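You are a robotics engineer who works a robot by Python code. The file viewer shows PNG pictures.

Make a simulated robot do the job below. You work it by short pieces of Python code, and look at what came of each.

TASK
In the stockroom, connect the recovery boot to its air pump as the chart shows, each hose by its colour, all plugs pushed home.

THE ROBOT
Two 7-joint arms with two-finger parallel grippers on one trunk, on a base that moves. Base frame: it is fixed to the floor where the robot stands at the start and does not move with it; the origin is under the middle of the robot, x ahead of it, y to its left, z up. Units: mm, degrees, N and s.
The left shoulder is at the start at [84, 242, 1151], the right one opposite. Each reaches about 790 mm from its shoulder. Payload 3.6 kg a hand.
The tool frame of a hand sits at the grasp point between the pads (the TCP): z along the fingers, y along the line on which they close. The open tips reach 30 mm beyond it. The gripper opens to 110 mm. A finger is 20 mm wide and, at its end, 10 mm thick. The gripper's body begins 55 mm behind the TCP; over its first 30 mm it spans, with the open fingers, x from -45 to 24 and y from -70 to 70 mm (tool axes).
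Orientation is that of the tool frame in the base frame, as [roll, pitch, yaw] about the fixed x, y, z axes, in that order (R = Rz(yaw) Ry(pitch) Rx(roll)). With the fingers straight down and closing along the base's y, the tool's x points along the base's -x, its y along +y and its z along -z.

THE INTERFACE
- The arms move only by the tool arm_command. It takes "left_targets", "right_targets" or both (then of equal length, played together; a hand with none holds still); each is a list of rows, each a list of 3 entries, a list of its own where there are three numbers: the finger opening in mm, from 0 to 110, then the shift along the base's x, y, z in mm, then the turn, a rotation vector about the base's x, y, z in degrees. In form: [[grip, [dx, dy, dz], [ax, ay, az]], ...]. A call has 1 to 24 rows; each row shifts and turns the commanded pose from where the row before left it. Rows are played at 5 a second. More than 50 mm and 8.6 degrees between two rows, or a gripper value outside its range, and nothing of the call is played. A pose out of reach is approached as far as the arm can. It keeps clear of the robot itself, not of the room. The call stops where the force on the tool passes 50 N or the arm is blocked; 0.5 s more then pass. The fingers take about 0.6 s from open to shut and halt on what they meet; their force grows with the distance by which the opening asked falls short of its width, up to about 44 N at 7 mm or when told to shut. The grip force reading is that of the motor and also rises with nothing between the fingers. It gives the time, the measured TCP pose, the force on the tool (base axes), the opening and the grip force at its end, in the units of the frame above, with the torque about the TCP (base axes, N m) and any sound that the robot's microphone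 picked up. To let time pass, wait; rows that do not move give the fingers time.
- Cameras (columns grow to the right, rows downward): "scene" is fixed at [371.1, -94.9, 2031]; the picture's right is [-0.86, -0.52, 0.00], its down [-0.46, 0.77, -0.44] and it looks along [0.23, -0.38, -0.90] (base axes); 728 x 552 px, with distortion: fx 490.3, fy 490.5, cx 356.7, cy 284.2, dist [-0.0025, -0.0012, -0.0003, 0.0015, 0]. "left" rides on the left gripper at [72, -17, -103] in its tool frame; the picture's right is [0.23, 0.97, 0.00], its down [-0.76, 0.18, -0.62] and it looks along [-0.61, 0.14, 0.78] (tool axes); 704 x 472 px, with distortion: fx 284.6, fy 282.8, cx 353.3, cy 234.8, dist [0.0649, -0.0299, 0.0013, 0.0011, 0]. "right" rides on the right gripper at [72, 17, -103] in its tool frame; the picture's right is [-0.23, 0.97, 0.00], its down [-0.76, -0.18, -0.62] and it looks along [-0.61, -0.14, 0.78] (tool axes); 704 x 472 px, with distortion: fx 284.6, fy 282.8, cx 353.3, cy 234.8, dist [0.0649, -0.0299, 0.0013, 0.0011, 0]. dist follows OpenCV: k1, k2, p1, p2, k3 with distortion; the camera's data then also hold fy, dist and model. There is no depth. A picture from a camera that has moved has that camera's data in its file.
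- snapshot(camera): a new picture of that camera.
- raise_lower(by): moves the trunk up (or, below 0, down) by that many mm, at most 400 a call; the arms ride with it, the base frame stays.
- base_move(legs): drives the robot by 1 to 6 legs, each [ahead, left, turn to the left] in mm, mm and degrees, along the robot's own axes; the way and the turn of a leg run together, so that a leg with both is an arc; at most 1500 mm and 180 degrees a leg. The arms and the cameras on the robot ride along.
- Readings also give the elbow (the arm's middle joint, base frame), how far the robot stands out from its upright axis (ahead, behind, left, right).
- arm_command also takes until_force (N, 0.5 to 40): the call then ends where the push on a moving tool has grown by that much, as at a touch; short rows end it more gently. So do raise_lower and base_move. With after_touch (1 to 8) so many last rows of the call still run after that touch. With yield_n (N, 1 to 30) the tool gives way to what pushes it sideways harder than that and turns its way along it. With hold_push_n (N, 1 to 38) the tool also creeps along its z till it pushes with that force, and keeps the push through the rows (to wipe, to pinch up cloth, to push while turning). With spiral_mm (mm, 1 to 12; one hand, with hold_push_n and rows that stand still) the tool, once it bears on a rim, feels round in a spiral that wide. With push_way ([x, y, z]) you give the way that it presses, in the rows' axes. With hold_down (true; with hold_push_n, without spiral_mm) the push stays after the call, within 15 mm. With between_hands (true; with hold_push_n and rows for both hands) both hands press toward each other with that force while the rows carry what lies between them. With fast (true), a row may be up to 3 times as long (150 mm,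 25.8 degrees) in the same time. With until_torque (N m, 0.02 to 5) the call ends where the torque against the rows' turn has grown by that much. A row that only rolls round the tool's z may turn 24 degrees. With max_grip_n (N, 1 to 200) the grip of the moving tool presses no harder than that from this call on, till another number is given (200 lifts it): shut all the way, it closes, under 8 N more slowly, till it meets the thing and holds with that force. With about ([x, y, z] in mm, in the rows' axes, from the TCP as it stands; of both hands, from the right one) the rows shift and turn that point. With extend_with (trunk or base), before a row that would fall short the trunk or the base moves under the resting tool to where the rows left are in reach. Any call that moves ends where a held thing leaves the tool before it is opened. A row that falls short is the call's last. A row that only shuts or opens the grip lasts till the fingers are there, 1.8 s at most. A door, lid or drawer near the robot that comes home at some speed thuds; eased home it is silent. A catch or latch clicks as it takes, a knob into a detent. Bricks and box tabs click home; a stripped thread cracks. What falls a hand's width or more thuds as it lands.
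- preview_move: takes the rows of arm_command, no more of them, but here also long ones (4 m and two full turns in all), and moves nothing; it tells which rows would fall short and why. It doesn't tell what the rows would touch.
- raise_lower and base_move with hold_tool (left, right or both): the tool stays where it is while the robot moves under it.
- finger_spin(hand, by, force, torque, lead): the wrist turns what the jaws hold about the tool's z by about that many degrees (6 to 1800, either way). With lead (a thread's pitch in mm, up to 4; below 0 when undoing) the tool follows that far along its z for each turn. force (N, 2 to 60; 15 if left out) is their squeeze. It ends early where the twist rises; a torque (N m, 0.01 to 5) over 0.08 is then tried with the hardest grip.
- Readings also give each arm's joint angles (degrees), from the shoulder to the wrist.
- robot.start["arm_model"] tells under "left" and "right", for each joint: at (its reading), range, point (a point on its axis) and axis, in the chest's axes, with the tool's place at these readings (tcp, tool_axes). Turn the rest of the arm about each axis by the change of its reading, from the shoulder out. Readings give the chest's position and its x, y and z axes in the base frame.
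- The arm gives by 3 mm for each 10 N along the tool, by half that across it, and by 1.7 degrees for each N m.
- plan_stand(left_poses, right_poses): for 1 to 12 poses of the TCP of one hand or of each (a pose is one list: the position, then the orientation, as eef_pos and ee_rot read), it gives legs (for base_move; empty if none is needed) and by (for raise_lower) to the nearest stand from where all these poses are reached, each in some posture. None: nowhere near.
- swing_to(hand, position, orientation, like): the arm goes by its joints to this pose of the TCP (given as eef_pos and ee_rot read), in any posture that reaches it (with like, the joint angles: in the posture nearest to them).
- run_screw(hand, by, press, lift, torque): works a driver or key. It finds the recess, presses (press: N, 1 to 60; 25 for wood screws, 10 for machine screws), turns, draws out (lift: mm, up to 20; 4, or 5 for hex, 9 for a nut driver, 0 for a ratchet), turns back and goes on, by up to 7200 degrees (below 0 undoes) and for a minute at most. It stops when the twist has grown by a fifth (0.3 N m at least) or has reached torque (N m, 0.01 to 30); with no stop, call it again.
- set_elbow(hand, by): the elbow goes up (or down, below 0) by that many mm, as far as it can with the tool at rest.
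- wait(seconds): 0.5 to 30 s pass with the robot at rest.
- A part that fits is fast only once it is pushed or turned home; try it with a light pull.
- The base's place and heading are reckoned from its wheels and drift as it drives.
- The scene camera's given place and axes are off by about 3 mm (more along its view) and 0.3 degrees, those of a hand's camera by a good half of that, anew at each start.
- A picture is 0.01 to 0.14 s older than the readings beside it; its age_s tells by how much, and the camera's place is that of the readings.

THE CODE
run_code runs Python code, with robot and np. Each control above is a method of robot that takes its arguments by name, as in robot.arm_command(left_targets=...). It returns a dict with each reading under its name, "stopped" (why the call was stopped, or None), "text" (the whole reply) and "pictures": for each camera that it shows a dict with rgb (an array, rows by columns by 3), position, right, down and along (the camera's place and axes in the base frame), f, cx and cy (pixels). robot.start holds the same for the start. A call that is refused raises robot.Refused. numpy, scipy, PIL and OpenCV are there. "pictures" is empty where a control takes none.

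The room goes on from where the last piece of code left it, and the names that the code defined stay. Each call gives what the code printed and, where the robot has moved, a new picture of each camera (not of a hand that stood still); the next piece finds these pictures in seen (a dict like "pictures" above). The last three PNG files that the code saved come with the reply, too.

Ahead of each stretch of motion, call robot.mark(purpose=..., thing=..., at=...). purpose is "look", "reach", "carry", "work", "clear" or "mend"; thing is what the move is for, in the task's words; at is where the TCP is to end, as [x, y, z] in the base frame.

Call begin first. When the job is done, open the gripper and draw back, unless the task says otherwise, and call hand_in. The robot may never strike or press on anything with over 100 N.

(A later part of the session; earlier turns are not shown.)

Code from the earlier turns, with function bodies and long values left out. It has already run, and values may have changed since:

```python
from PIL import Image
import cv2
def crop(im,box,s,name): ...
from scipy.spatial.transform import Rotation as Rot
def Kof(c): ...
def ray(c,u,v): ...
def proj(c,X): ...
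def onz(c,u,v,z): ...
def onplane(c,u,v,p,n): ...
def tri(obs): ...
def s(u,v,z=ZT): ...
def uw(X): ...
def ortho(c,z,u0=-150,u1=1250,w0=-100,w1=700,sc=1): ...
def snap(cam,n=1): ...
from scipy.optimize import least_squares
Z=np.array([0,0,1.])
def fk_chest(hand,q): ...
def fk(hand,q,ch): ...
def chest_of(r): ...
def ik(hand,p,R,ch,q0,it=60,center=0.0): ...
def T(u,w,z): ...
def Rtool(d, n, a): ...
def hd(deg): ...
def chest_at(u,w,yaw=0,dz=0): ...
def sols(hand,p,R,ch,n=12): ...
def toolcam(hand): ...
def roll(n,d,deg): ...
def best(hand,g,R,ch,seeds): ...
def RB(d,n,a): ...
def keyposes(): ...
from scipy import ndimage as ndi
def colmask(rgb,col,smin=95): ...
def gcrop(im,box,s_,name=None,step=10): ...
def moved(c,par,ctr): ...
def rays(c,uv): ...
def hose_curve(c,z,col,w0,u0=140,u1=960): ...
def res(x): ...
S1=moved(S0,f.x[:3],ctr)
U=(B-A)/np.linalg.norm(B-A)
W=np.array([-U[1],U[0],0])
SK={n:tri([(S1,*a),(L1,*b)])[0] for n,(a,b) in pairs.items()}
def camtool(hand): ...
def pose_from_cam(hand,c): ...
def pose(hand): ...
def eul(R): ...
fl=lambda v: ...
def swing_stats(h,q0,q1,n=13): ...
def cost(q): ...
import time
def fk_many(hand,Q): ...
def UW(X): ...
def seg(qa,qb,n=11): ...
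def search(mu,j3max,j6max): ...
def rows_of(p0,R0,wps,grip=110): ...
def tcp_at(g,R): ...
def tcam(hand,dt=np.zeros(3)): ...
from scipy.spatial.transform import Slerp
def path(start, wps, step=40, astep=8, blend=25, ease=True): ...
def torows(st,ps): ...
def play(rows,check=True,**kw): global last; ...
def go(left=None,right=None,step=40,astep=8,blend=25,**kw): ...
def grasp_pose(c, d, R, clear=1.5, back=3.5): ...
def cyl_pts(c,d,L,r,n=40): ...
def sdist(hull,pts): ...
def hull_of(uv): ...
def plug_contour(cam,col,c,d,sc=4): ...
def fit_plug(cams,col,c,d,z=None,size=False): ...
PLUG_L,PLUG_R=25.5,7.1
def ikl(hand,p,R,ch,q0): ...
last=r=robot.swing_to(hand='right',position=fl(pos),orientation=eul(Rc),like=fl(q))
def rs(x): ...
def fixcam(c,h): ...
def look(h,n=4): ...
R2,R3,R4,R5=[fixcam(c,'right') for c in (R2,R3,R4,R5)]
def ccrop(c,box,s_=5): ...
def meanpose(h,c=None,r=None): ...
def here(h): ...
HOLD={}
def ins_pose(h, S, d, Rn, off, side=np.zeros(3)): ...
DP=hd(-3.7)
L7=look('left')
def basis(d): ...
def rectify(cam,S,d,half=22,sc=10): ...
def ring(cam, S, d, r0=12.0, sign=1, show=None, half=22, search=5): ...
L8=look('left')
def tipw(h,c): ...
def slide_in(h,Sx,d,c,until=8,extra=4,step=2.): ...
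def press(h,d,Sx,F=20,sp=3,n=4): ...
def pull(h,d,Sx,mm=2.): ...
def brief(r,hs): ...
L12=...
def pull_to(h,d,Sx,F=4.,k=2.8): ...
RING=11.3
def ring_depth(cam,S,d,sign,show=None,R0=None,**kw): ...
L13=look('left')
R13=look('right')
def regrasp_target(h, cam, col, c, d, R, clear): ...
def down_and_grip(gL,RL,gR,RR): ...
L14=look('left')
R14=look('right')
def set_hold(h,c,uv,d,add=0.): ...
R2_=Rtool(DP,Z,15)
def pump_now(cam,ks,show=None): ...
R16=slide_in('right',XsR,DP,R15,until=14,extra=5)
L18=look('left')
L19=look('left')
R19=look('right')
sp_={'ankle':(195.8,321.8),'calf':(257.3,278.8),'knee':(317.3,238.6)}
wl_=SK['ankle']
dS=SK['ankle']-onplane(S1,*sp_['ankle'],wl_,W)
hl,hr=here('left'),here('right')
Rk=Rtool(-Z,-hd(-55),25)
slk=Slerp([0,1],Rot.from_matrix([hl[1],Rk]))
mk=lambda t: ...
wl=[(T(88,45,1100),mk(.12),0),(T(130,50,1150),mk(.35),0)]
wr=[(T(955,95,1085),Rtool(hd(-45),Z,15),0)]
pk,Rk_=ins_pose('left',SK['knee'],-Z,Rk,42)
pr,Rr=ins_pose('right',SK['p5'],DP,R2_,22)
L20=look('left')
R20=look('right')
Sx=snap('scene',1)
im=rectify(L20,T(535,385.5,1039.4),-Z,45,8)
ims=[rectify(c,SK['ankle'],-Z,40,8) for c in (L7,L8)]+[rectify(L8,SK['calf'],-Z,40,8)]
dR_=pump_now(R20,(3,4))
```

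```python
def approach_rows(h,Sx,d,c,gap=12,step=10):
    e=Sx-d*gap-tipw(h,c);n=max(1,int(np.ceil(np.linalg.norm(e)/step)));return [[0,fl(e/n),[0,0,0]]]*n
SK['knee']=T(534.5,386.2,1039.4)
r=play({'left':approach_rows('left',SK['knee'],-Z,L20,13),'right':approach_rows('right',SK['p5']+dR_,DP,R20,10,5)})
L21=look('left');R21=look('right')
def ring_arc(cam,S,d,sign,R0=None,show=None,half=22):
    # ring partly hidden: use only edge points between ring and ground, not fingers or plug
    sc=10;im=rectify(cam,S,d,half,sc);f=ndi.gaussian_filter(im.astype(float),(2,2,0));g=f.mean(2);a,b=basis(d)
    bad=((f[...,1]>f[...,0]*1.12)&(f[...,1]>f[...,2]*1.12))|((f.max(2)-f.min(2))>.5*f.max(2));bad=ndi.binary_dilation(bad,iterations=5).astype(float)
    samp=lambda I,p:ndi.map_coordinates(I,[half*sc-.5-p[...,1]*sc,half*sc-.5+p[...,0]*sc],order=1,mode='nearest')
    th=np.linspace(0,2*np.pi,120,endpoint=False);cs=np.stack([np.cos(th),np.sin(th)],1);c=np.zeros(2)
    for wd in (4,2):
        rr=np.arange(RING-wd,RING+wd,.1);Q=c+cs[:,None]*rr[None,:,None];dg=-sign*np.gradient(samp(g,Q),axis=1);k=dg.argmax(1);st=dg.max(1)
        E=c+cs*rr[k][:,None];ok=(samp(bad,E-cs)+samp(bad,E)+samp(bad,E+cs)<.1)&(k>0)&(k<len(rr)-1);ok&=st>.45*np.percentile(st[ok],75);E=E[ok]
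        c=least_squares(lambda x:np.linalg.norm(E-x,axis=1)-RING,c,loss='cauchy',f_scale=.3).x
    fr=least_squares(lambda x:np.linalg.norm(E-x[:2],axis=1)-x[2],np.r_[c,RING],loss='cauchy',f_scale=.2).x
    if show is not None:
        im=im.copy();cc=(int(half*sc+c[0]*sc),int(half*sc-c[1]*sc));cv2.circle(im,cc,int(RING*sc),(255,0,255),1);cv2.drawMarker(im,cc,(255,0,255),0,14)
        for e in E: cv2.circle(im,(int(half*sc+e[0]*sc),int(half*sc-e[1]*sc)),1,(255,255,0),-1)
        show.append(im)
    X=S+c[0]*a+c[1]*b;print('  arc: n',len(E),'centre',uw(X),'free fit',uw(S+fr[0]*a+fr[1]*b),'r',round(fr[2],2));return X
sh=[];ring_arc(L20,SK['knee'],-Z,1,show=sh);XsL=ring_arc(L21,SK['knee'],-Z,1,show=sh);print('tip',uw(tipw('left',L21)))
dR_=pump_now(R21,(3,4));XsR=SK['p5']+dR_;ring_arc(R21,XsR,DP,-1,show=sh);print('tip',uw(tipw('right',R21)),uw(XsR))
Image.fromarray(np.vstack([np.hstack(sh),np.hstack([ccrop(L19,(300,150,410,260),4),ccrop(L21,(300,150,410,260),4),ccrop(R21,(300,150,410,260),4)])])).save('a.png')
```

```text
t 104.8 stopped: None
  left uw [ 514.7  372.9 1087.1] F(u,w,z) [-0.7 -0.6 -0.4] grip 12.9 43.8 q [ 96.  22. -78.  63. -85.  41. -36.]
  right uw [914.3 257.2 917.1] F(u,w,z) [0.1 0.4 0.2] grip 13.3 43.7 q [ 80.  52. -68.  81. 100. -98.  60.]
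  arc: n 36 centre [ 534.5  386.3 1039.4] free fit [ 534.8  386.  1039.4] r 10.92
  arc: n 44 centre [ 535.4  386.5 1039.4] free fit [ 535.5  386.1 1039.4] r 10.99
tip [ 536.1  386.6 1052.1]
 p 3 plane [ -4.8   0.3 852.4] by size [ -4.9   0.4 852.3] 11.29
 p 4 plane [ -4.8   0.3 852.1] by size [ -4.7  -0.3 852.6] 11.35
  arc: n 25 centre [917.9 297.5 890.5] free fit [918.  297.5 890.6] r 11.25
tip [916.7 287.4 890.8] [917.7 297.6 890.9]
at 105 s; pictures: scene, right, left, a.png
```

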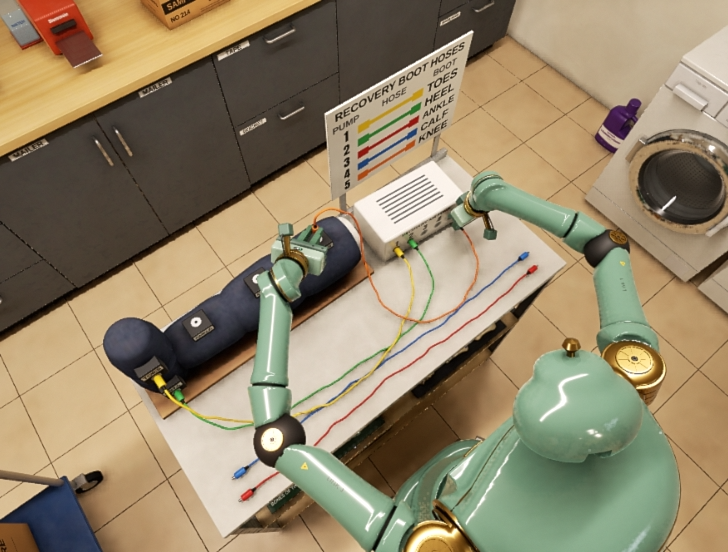

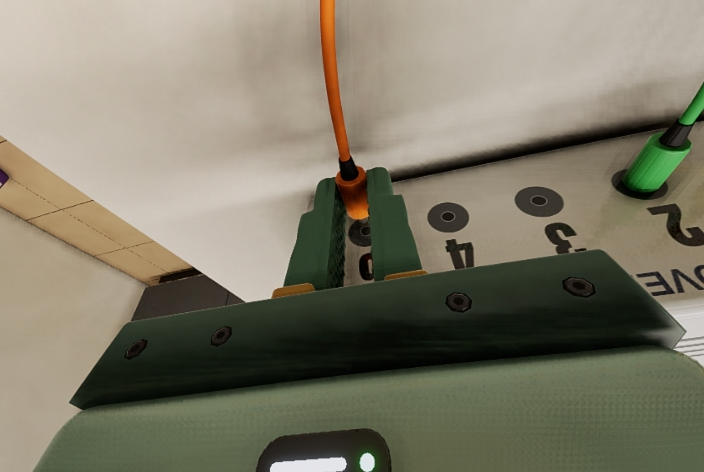

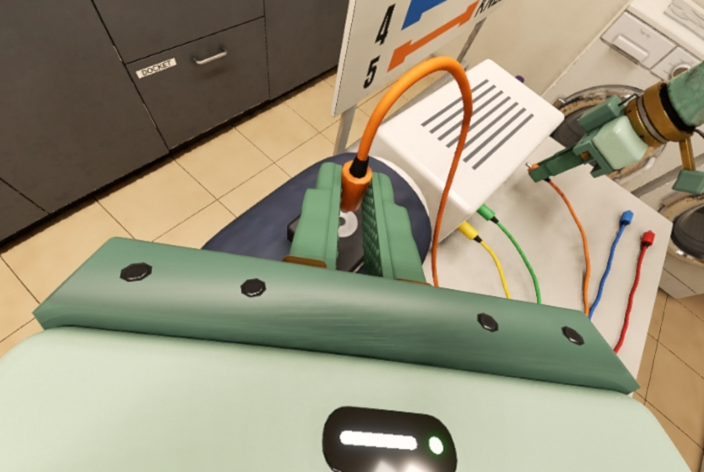

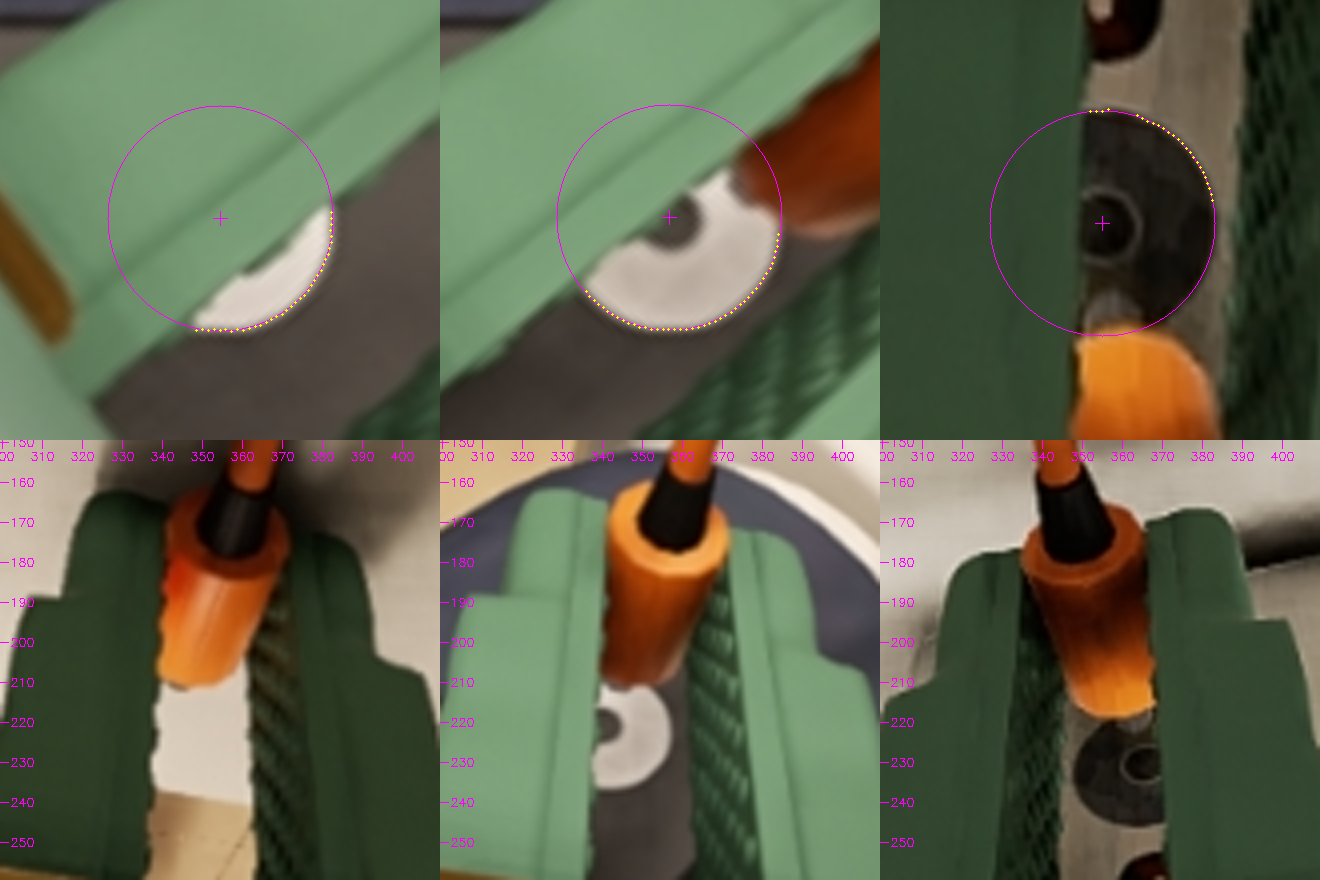

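```python
XsL=XsL-Z*1+hd(-65)*.4
robot.mark(purpose='work',thing='orange plug into KNEE socket',at=fl(L21['tcp']-Z*24))
L22=slide_in('left',XsL,-Z,L21,until=14,extra=6);okL='snap' in str(last.get('heard'))
if okL:
    robot.mark(purpose='work',thing='light pull on the orange plug in KNEE',at=fl(L22['tcp']+2*Z))
    L23=pull_to('left',-Z,XsL,F=4,k=3.)
robot.mark(purpose='work',thing='orange plug into pump socket 5',at=fl(R21['tcp']+DP*21))
R22=slide_in('right',XsR,DP,R21,until=14,extra=5);okR='snap' in str(last.get('heard'))
if okR:
    robot.mark(purpose='work',thing='light pull on the orange plug in socket 5',at=fl(R22['tcp']-2*DP))
    R23=pull_to('right',DP,XsR,F=4,k=3.8)
Image.fromarray(np.hstack([ccrop(look('left'),(310,150,400,250),6),ccrop(look('right'),(310,150,400,250),6)])).save('a.png')
```

```text
gap 13.7 lateral [-0.3  0.1  0. ]
t 108.1 stopped: stopped in row 12 (left hand): the force on the tool changed by as much as was asked; the commanded pose now lies on the row's line, as far along as the tool got
  left uw [ 514.   372.7 1068. ] F(u,w,z) [ 1.  -0.4  2.4] grip 12.9 44.2 q [ 93.  22. -77.  63. -85.  39. -37.]
depth of tip 5.1
gap 10.2 lateral [ 0.4 -0.   0.1]
t 110.7 stopped: stopped in row 11 (right hand): the force on the tool changed by as much as was asked; the commanded pose now lies on the row's line, as far along as the tool got | heard: snap
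  right uw [916.4 276.5 917.3] F(u,w,z) [-0.8 -3.6  1.3] grip 13.3 43.9 q [ 81.  48. -67.  74. 100. -99.  57.]
depth of tip 8.8
t 111.7 stopped: None
  right uw [916.6 276.  916.9] F(u,w,z) [-0.5  2.8  0.7] grip 13.3 44.0 q [ 81.  49. -67.  75.  99. -98.  57.]
pull felt 2.8 N; depth of tip 8.4
at 112 s; pictures: scene, right, left, a.png
```

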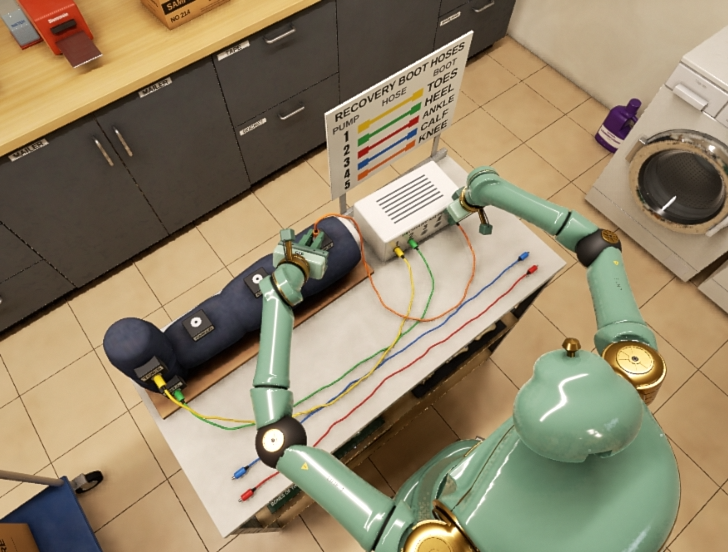

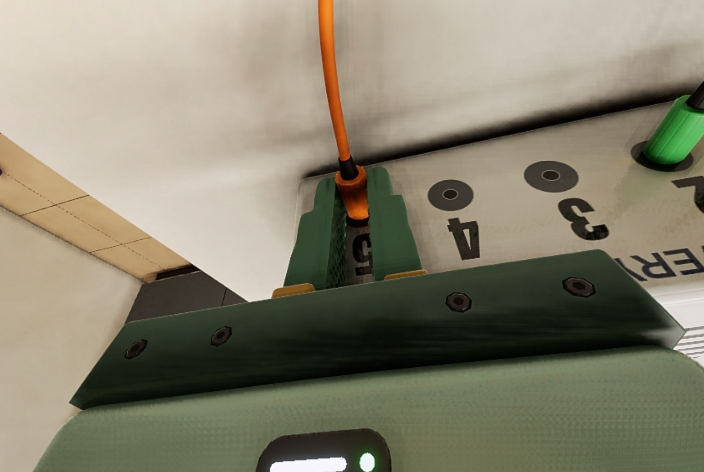

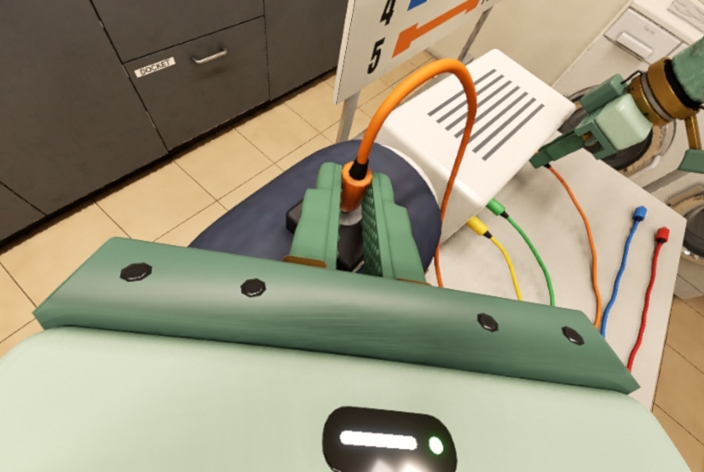

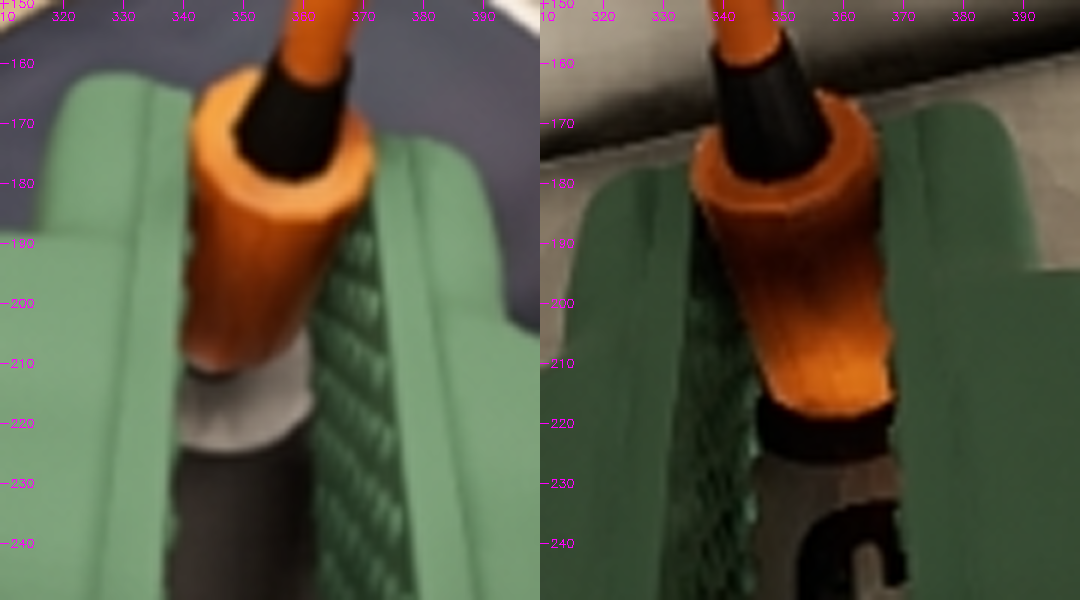

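```python
robot.mark(purpose='work',thing='orange plug home in KNEE socket',at=fl(L22['tcp']-Z*6))
r=play({'left':[[0,[0,0,-2.],[0,0,0]]]*8},until_force=22);L23=look('left');print('depth',(tipw('left',L23)-XsL)@-Z)
okL='snap' in str(last.get('heard'))
Image.fromarray(np.hstack([ccrop(L23,(310,150,400,250),5),ccrop(R22,(310,150,400,250),5),ccrop(R23,(310,150,400,250),5),ccrop(R16,(310,150,400,250),5)])).save('a.png')
for c in (R16,R22,R23):
    ks=(3,4);print(pump_now(c,ks),uw(tipw('right',c)))
```

```text
t 113.6 stopped: None | heard: snap
  left uw [ 515.7  372.3 1059.2] F(u,w,z) [ 3.  -0.7 16. ] grip 12.9 44.2 q [ 92.  22. -77.  63. -85.  37. -38.]
depth 13.163440826027909
 p 3 plane [ -1.8   0.1 853.7] by size [ -1.8   0.1 853.7] 11.3
 p 4 plane [ -1.4   0.1 853.4] by size [ -2.2  -0.6 854. ] 11.37
[0.6 1.7 0.7] [778.  316.  892.1]
 p 3 plane [ -3.9   0.3 853.6] by size [ -4.    0.4 853.5] 11.29
 p 4 plane [ -4.    0.3 853.4] by size [ -3.9   0.2 853.5] 11.31
[1.7 3.6 0.5] [919.1 306.3 891.7]
 p 3 plane [ -5.    0.3 854.4] by size [ -5.    0.3 854.4] 11.3
 p 4 plane [ -5.    0.3 854.1] by size [ -4.9  -0.1 854.4] 11.34
[2.  4.5 1.3] [918.2 306.  892.8]
at 114 s; pictures: scene, left, a.png
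```

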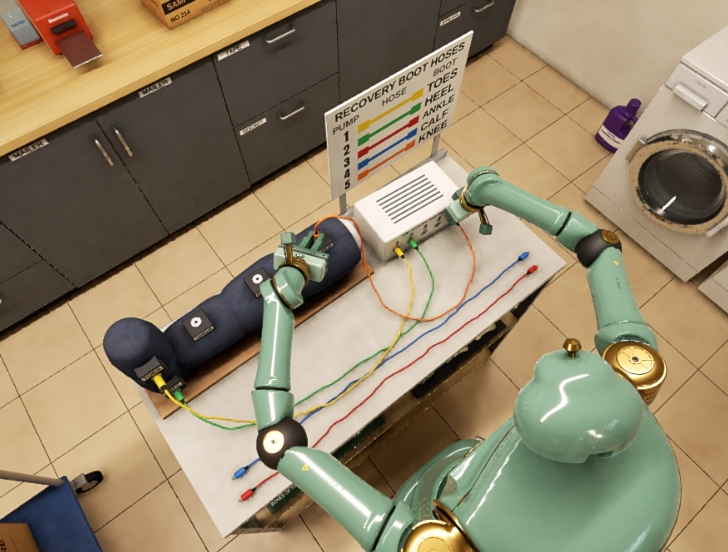

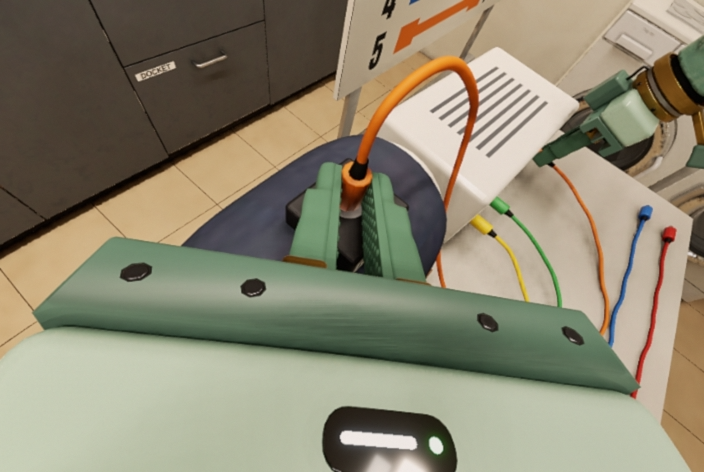

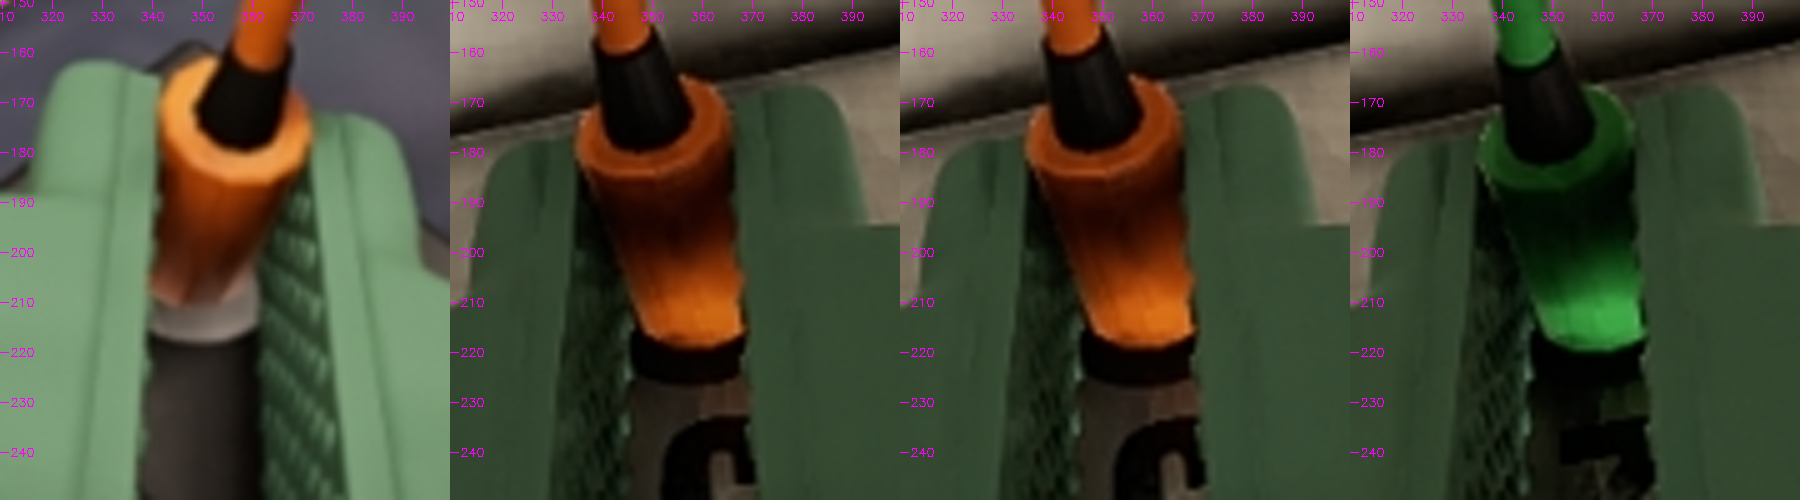

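```python
robot.mark(purpose='work',thing='light pull on the orange plug in KNEE',at=fl(L23['tcp']+2*Z))
L24=pull('left',-Z,XsL,8.3)
ch=chest_of(last);qR=np.array([88,64,-88,95,106,-108,150.]);qL=np.array([110,60,-122,94,-137,98,-82.])
SK['calf']=T(364,386,1031);SK['ankle']=T(200,386,1019)
for du,dw in ((0,0),(0,-50),(-30,-60),(0,-80)):
    c2=(ch[0]+du*U+dw*W,ch[1]);print('shift',du,dw)
    for hand,nm,g,R,sd in (('right','blu15',T(1008,90,857),Rtool(U,Z,15),qR),('right','red15',T(996,46,857),Rtool(U,Z,15),qR),('right','red15up',T(996,46,900),Rtool(U,Z,15),qR),('right','red5',T(996,46,857),Rtool(U,Z,5),qR),
        ('right','p3',SK['p3']-14*DP,R2_,[82,45,-68,75,100,-98,65]),('right','p4',SK['p4']-14*DP,R2_,[82,45,-68,75,100,-98,65]),
        ('left','red20',T(82,40,857),Rtool(-U,Z,20),qL),('left','calf',SK['calf']+14*Z,Rtool(-Z,-hd(-45),20),[90,35,-77,70,-95,35,-20]),('left','ankle',SK['ankle']+14*Z,Rtool(-Z,-hd(-15),20),[90,45,-77,70,-95,35,-20])):
        q,e,m=ikl(hand,tcp_at(g,R),R,c2,np.array(sd,float));print('  ',nm,q.round(),round(e),round(m))
```

```text
t 114.5 stopped: None
  left uw [ 516.   372.9 1059.7] F(u,w,z) [ 2.1 -3.   1.5] grip 12.9 43.8 q [ 93.  22. -78.  63. -85.  39. -38.]
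pull felt -1.5 N; depth of tip 13.5
shift 0 0
   blu15 [ 105.   75. -112.  108.  103.  -98.  156.] 0 16
   red15 [ 105.   81. -113.  118.  101. -100.  162.] 0 10
   red15up [ 117.   82. -117.  120.  109. -108.  163.] 0 9
   red5 [  98.   85. -103.  115.  107.  -94.  149.] 0 23
   p3 [ 86.  41. -77.  78.  98. -96.  69.] 0 64
   p4 [ 84.  46. -74.  77.  98. -95.  63.] 0 66
   red20 [ 109.   81. -118.  120. -147.  104.  -79.] 0 17
   calf [ 86.  43. -71.  74. -80.  35. -43.] 0 66
   ankle [  84.   58.  -74.   84. -130.   27.   20.] 0 34
shift 0 -50
   blu15 [ 105.   66. -112.   96.  105.  -95.  151.] 0 21
   red15 [ 107.   72. -115.  107.  104.  -97.  158.] 0 14
   red15up [ 117.   73. -119.  109.  110. -103.  159.] 0 13
   red5 [ 102.   76. -107.  104.  110.  -92.  146.] 0 26
   p3 [ 86.  31. -72.  58.  95. -95.  58.] 0 54
   p4 [ 85.  35. -68.  57.  95. -95.  52.] 0 55
   red20 [ 109.   72. -118.  110. -141.  100.  -80.] 0 23
   calf [ 87.  31. -67.  52. -74.  43. -60.] 0 50
   ankle [  95.   49.  -90.   68. -108.   18.    9.] 0 56
shift -30 -60
   blu15 [ 101.   67. -107.   89.  105.  -96.  144.] 0 28
   red15 [ 103.   74. -109.  102.  103.  -97.  151.] 0 21
   red15up [ 112.   75. -113.  104.  110. -104.  152.] 0 20
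   red5 [  98.   77. -103.   98.  110.  -93.  140.] 0 32
   p3 [ 86.  30. -68.  52.  94. -95.  51.] 0 50
   p4 [ 85.  33. -64.  49.  94. -95.  45.] 0 47
   red20 [ 109.   67. -119.  110. -140.  101.  -75.] 0 24
   calf [ 88.  27. -68.  48. -75.  42. -59.] 0 46
   ankle [  97.   45.  -93.   67. -118.   18.   20.] 0 46
shift 0 -80
   blu15 [ 103.   61. -111.   88.  107.  -95.  147.] 0 25
   red15 [ 107.   67. -115.  100.  105.  -95.  155.] 0 17
   red15up [ 116.   68. -118.  102.  111. -101.  156.] 0 16
   red5 [ 102.   71. -107.   97.  111.  -91.  144.] 0 28
   p3 [ 87.  22. -66.  41.  91. -94.  48.] 0 39
   p4 [ 86.  25. -63.  40.  91. -94.  42.] 0 38
   red20 [ 108.   67. -117.  103. -138.   98.  -81.] 0 26
   calf [ 91.  21. -65.  30. -69.  51. -76.] 0 28
   ankle [ 92.  42. -83.  55. -94.  21. -14.] 0 53
at 115 s; pictures: scene
```

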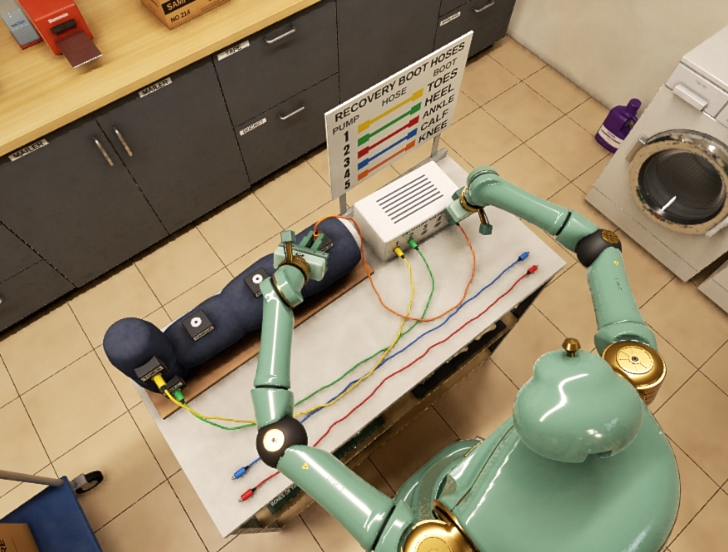

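```python
L25=pull('left',-Z,XsL,2.6);Fp=np.array(last['left_mean force'])@-Z
cL,dL=fit_plug([L13,L14,L18,L19],'blu',T(93.5,89,857.1),-U,z=857.1)
cR,dR=fit_plug([R2,R5,R13,R14,R19],'blu',T(1008,90,857.1),U,z=857.1)
RL=Rtool(-U,Z,22);RR=Rtool(U,Z,10);gL=grasp_pose(cL,-U,RL,clear=1.2);gR=grasp_pose(cR,U,RR)
hl,hr=here('left'),here('right');sl=Slerp([0,1],Rot.from_matrix([hl[1],RL]));mk=lambda t:sl(t).as_matrix()
wl=[(hl[0]-hl[1][:,2]*60+Z*8,hl[1],32),(T(330,200,1110),mk(.35),33),(T(140,95,1010),mk(.88),34),(gL+Z*30,RL,34)]
wr=[(hr[0]+Z*45-DP*20,hr[1],30),(T(965,160,965),Rtool(hd(-50),Z,12),32),(gR+Z*50-U*5+W*8,RR,34),(gR+Z*30,RR,34)]
Rc_=Rtool(-Z,-hd(-45),22);s2=Slerp([0,1],Rot.from_matrix([RL,Rc_]));R4_=Rtool(DP,Z,10)
print(robot.preview_move(left_targets=rows_of(hl[0],hl[1],[w[:2] for w in wl]+[(gL,RL),(T(105,50,980),RL),(T(125,50,1110),s2(.3).as_matrix()),(T(270,230,1140),s2(.75).as_matrix()),(tcp_at(SK['calf']+Z*60,Rc_),Rc_),(tcp_at(SK['calf']+Z*10,Rc_),Rc_)],0))['text'])
print(robot.preview_move(right_targets=rows_of(hr[0],hr[1],[w[:2] for w in wr]+[(gR,RR),(T(985,70,1030),Rtool(hd(-55),Z,10)),(T(900,190,1000),Rtool(hd(-15),Z,10)),(tcp_at(SK['p4']-10*DP,R4_),R4_)],0))['text'])
if Fp>2:
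    robot.mark(purpose='clear',thing='orange plugs in KNEE and socket 5',at=fl(wl[0][0]))
    r=play({'left':[[32,[0,0,0],[0,0,0]]],'right':[[30,[0,0,0],[0,0,0]]]},check=False)
    robot.mark(purpose='reach',thing='blue hose, both plugs',at=fl(gL))
    r=go(left=wl,right=wr,step=34,astep=8)
    L26=look('left');R26=look('right')
    Sx=snap('scene',1);gcrop(Sx['rgb'],(90,160,600,520),3,'b.png',20)
```

```text
t 115.4 stopped: None
  left uw [ 517.1  372.8 1059.6] F(u,w,z) [ 3.1 -0.9 -2.2] grip 12.9 44.0 q [ 93.  22. -78.  63. -85.  39. -38.]
pull felt 2.2 N; depth of tip 14.3
blu centre [ 94.   93.6 857.1] yaw -0.1 L,r 25.5 4.0 rms 2.76
blu centre [1006.7   88.5  858.2] yaw -1.6 L,r 25.5 6.71 rms 1.98
every row is in reach
every row is in reach
t 116.9 stopped: None
  left uw [ 515.3  372.6 1060.5] F(u,w,z) [ 0.7 -0.1 -0.3] grip 32.2 0.0 q [ 93.  22. -78.  63. -85.  39. -38.]
  right uw [916.7 275.8 916.5] F(u,w,z) [-0.3  0.7  0.5] grip 29.6 0.0 q [ 81.  49. -67.  75. 100. -98.  57.]
t 121.1 stopped: None
  left uw [105.6  93.9 914. ] F(u,w,z) [-0.2 -0.3 -0.8] grip 33.3 0.0 q [ 118.   69. -123.  112. -140.  106.  -79.]
  right uw [1000.7   87.7  913.4] F(u,w,z) [-0.8  0.  -0.4] grip 33.2 0.0 q [  84.   78.  -80.  108.  111. -110.  155.]
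at 121 s; pictures: scene, right, left, b.png
```

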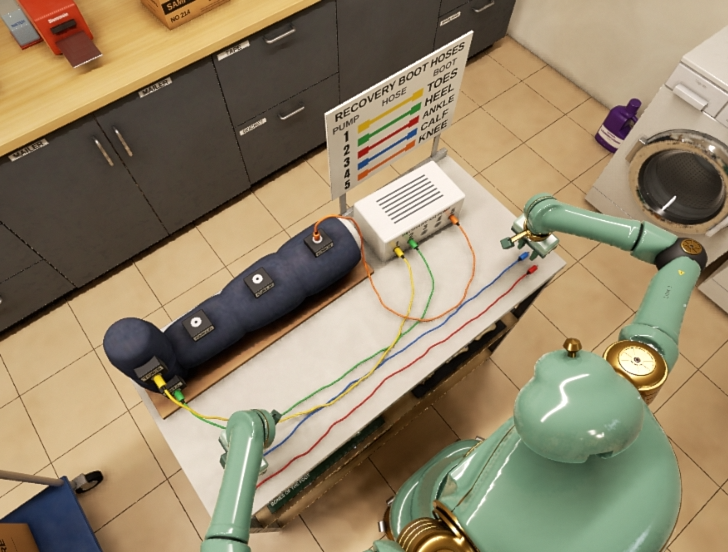

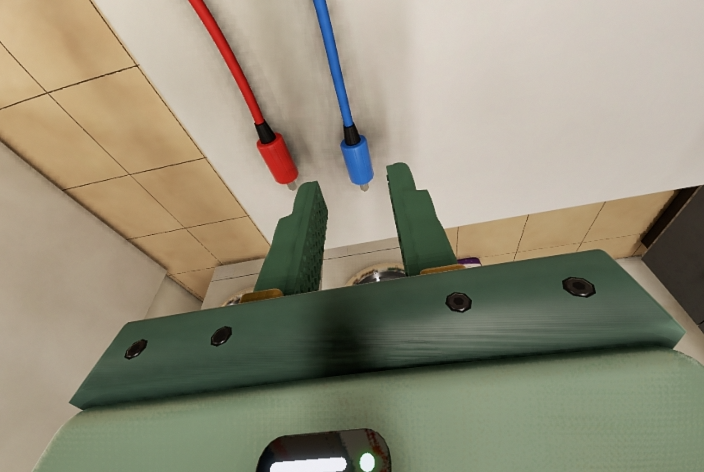

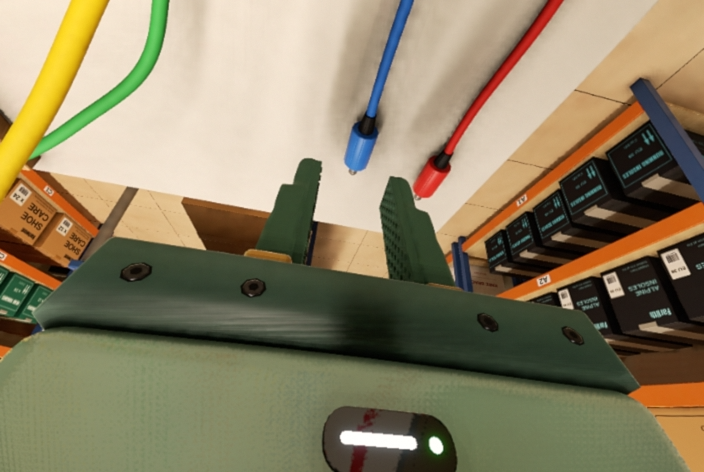

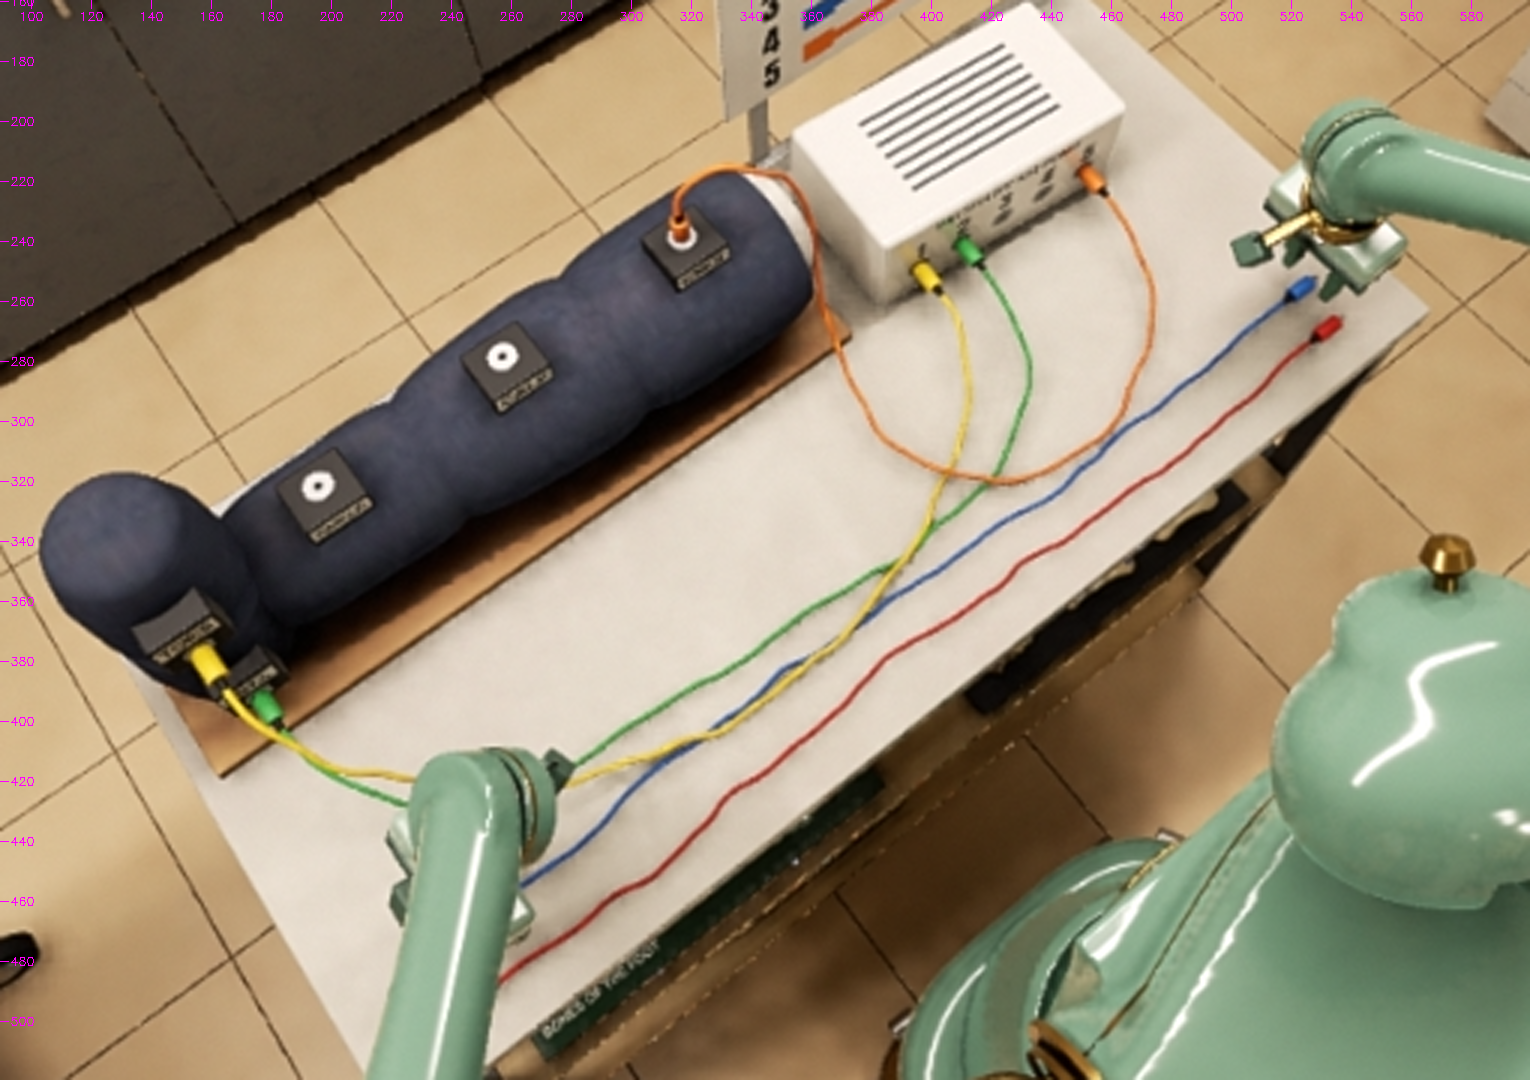

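```python
_cm=colmask
def colmask(rgb,col,smin=95):
    if col=='blu': smin=min(smin,70)
    return _cm(rgb,col,smin)
def overlay(cam,c,d,box,s_=6):
    im=ccrop(cam,box,s_).copy();h_=hull_of(proj(cam,cyl_pts(c,d,PLUG_L,PLUG_R)));cv2.polylines(im,[((h_-box[:2]+.5)*s_).astype(np.int32)],True,(255,0,255),1);return im
gL,cL=regrasp_target('left',L26,'blu',T(94,89,857.1),-U,RL,1.2);gR,cR=regrasp_target('right',R26,'blu',T(1007,89,857.1),U,RR,1.5)
Image.fromarray(np.hstack([overlay(L26,cL,-U,(320,100,410,200)),overlay(R26,cR,U,(320,110,410,210))])).save('a.png')
```

```text
blu centre [ 94.7  91.1 857.1] yaw 0.1 L,r 25.5 6.95 rms 1.02
blu centre [1007.3   89.8  857.1] yaw -0.2 L,r 25.5 7.08 rms 0.96
at 121 s; pictures: a.png
```

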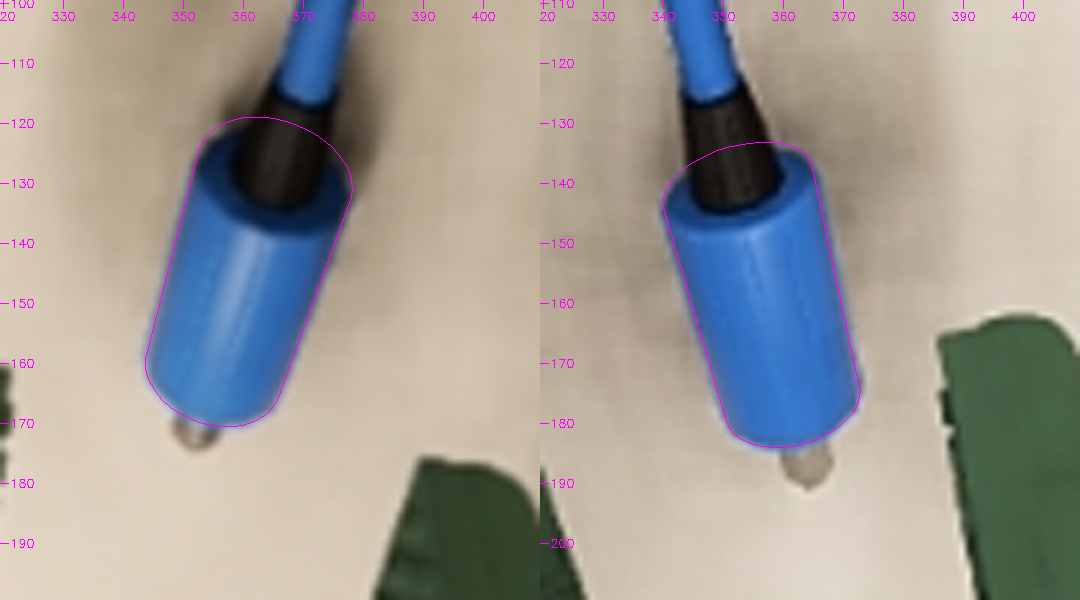

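```python
r=down_and_grip(gL,RL,gR,RR)
L27=look('left');R27=look('right');print(uw(gL),uw(L27['tcp']),uw(gR),uw(R27['tcp']))
Image.fromarray(np.hstack([ccrop(L27,(300,140,410,250),6),ccrop(R27,(300,140,410,250),6)])).save('a.png')
```

```text
t 123.2 stopped: None
  left uw [105.2  91.2 884.5] F(u,w,z) [-0.1  0.2  0.4] grip 13.3 44.2 q [ 115.   68. -126.  111. -140.  100.  -75.]
  right uw [1003.2   88.9  883. ] F(u,w,z) [ 0.  -0.2 -0.1] grip 13.5 43.8 q [  80.   77.  -81.  106.  106. -103.  152.]
[105.7  91.5 882.8] [106.3  92.1 884.4] [1001.8   89.7  882.8] [1001.6   90.5  882.3]
at 123 s; pictures: scene, right, left, a.png
```

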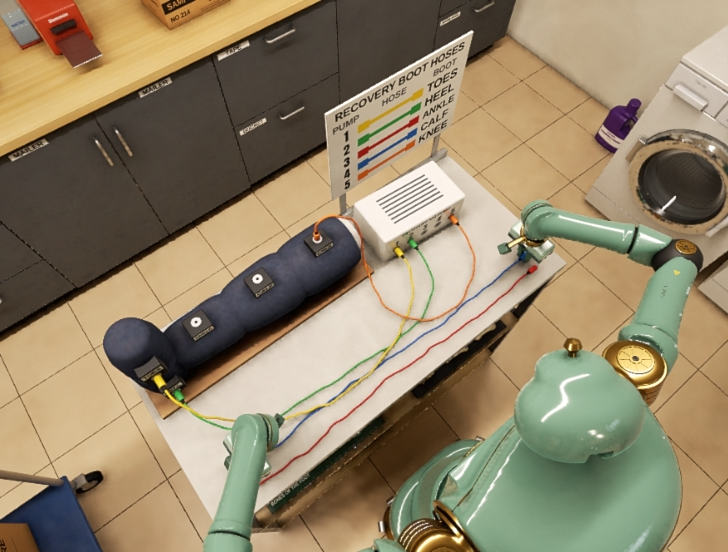

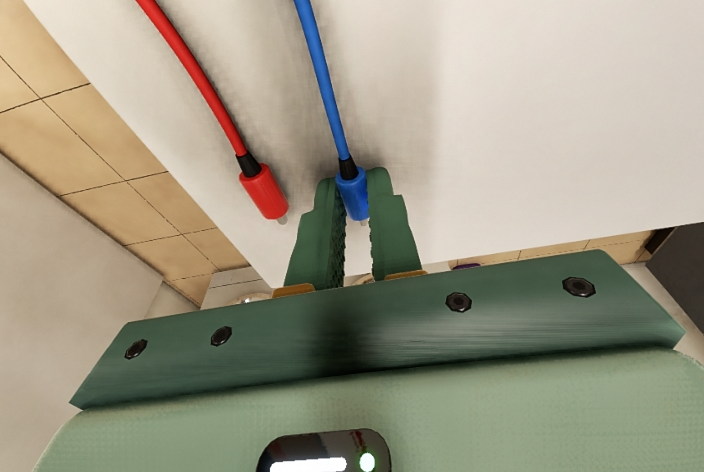

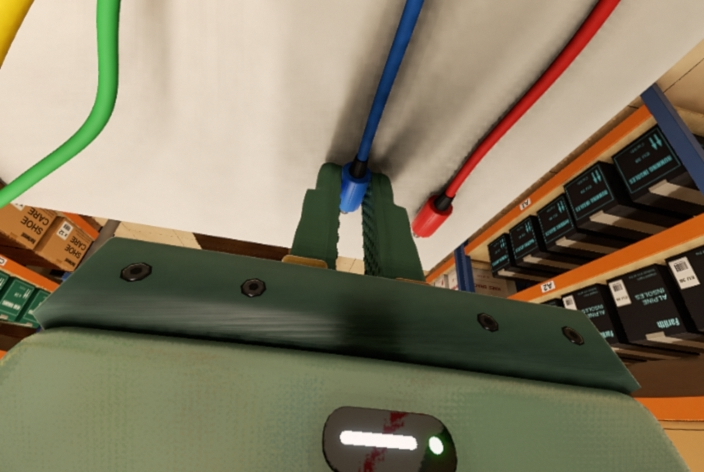

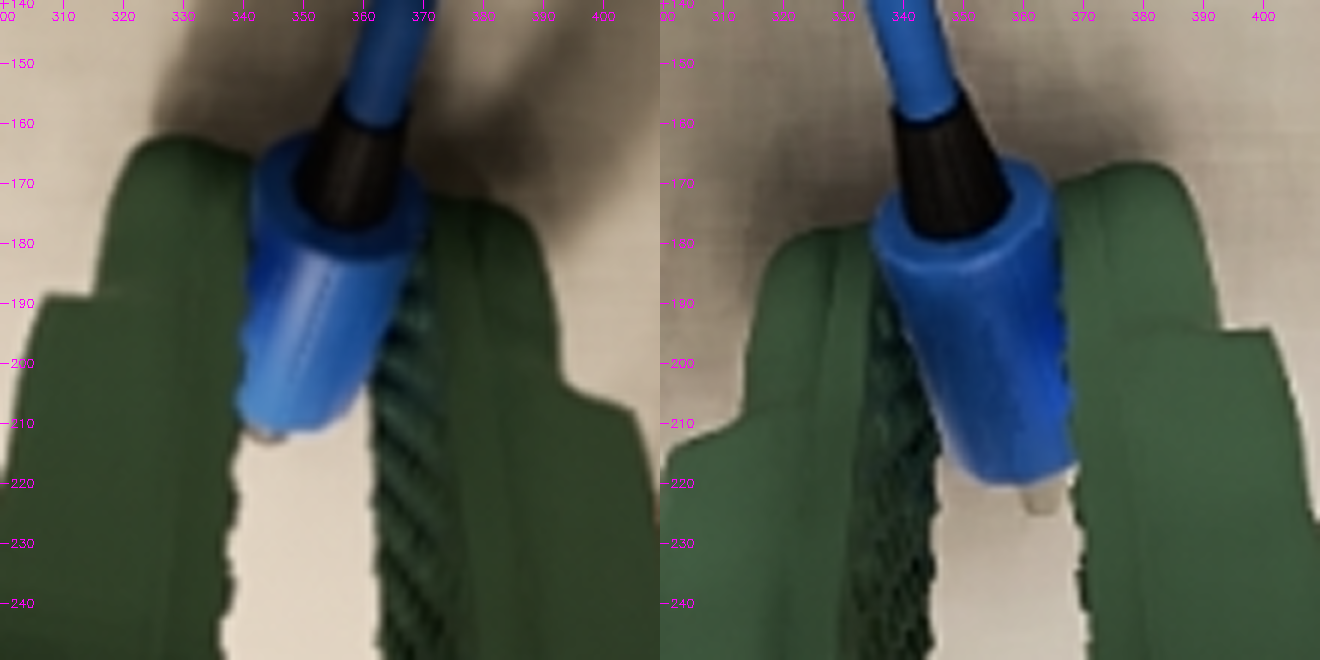

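```python
def hold2(h,c,rear,pin,d):
    set_hold(h,c,rear,d,35.5);a_=HOLD[h][0].copy();set_hold(h,c,pin,d,2.9);HOLD[h]=((a_+HOLD[h][0])/2,HOLD[h][1])
hold2('left',L27,(356.2,172),(345,208),-U);hold2('right',R27,(350.3,175.2),(362.3,220.2),U)
hl,hr=here('left'),here('right');s2=Slerp([0,1],Rot.from_matrix([hl[1],Rc_]));mk=lambda t:s2(t).as_matrix()
wl=[(hl[0]+Z*35-W*10+U*3,hl[1],0),(T(108,45,1010),mk(.06),0),(T(135,45,1135),mk(.32),0)]
wr=[(hr[0]+Z*40-U*4,Rtool(hd(-80),Z,10),0),(T(982,85,1070),Rtool(hd(-48),Z,10),0)]
robot.mark(purpose='carry',thing='blue hose to CALF and pump socket 4',at=fl(wl[-1][0]))
r=go(left=wl,right=wr,step=24,astep=7)
time.sleep(1);Sx=snap('scene',1);gcrop(Sx['rgb'],(190,230,560,500),4,'b.png',20)
```

```text
left [-23.9   0.4  39.2] [-93.   1.  38.]
left [-23.5   0.6  39. ] [-93.   1.  38.]
right [-24.9  -0.1  30.2] [-99.  -0.  17.]
right [-24.5  -0.8  30.2] [-99.  -0.  17.]
t 126.6 stopped: None
  left uw [ 134.9   43.7 1134.9] F(u,w,z) [ 0.2  0.5 -1.5] grip 13.3 43.7 q [ 146.   83. -106.  115. -122.  132.  -90.]
  right uw [ 982.3   86.  1069.7] F(u,w,z) [ 0.3  1.  -1. ] grip 13.5 44.4 q [  99.   79.  -69.  112.  138. -136.  130.]
at 127 s; pictures: scene, right, left, b.png
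```

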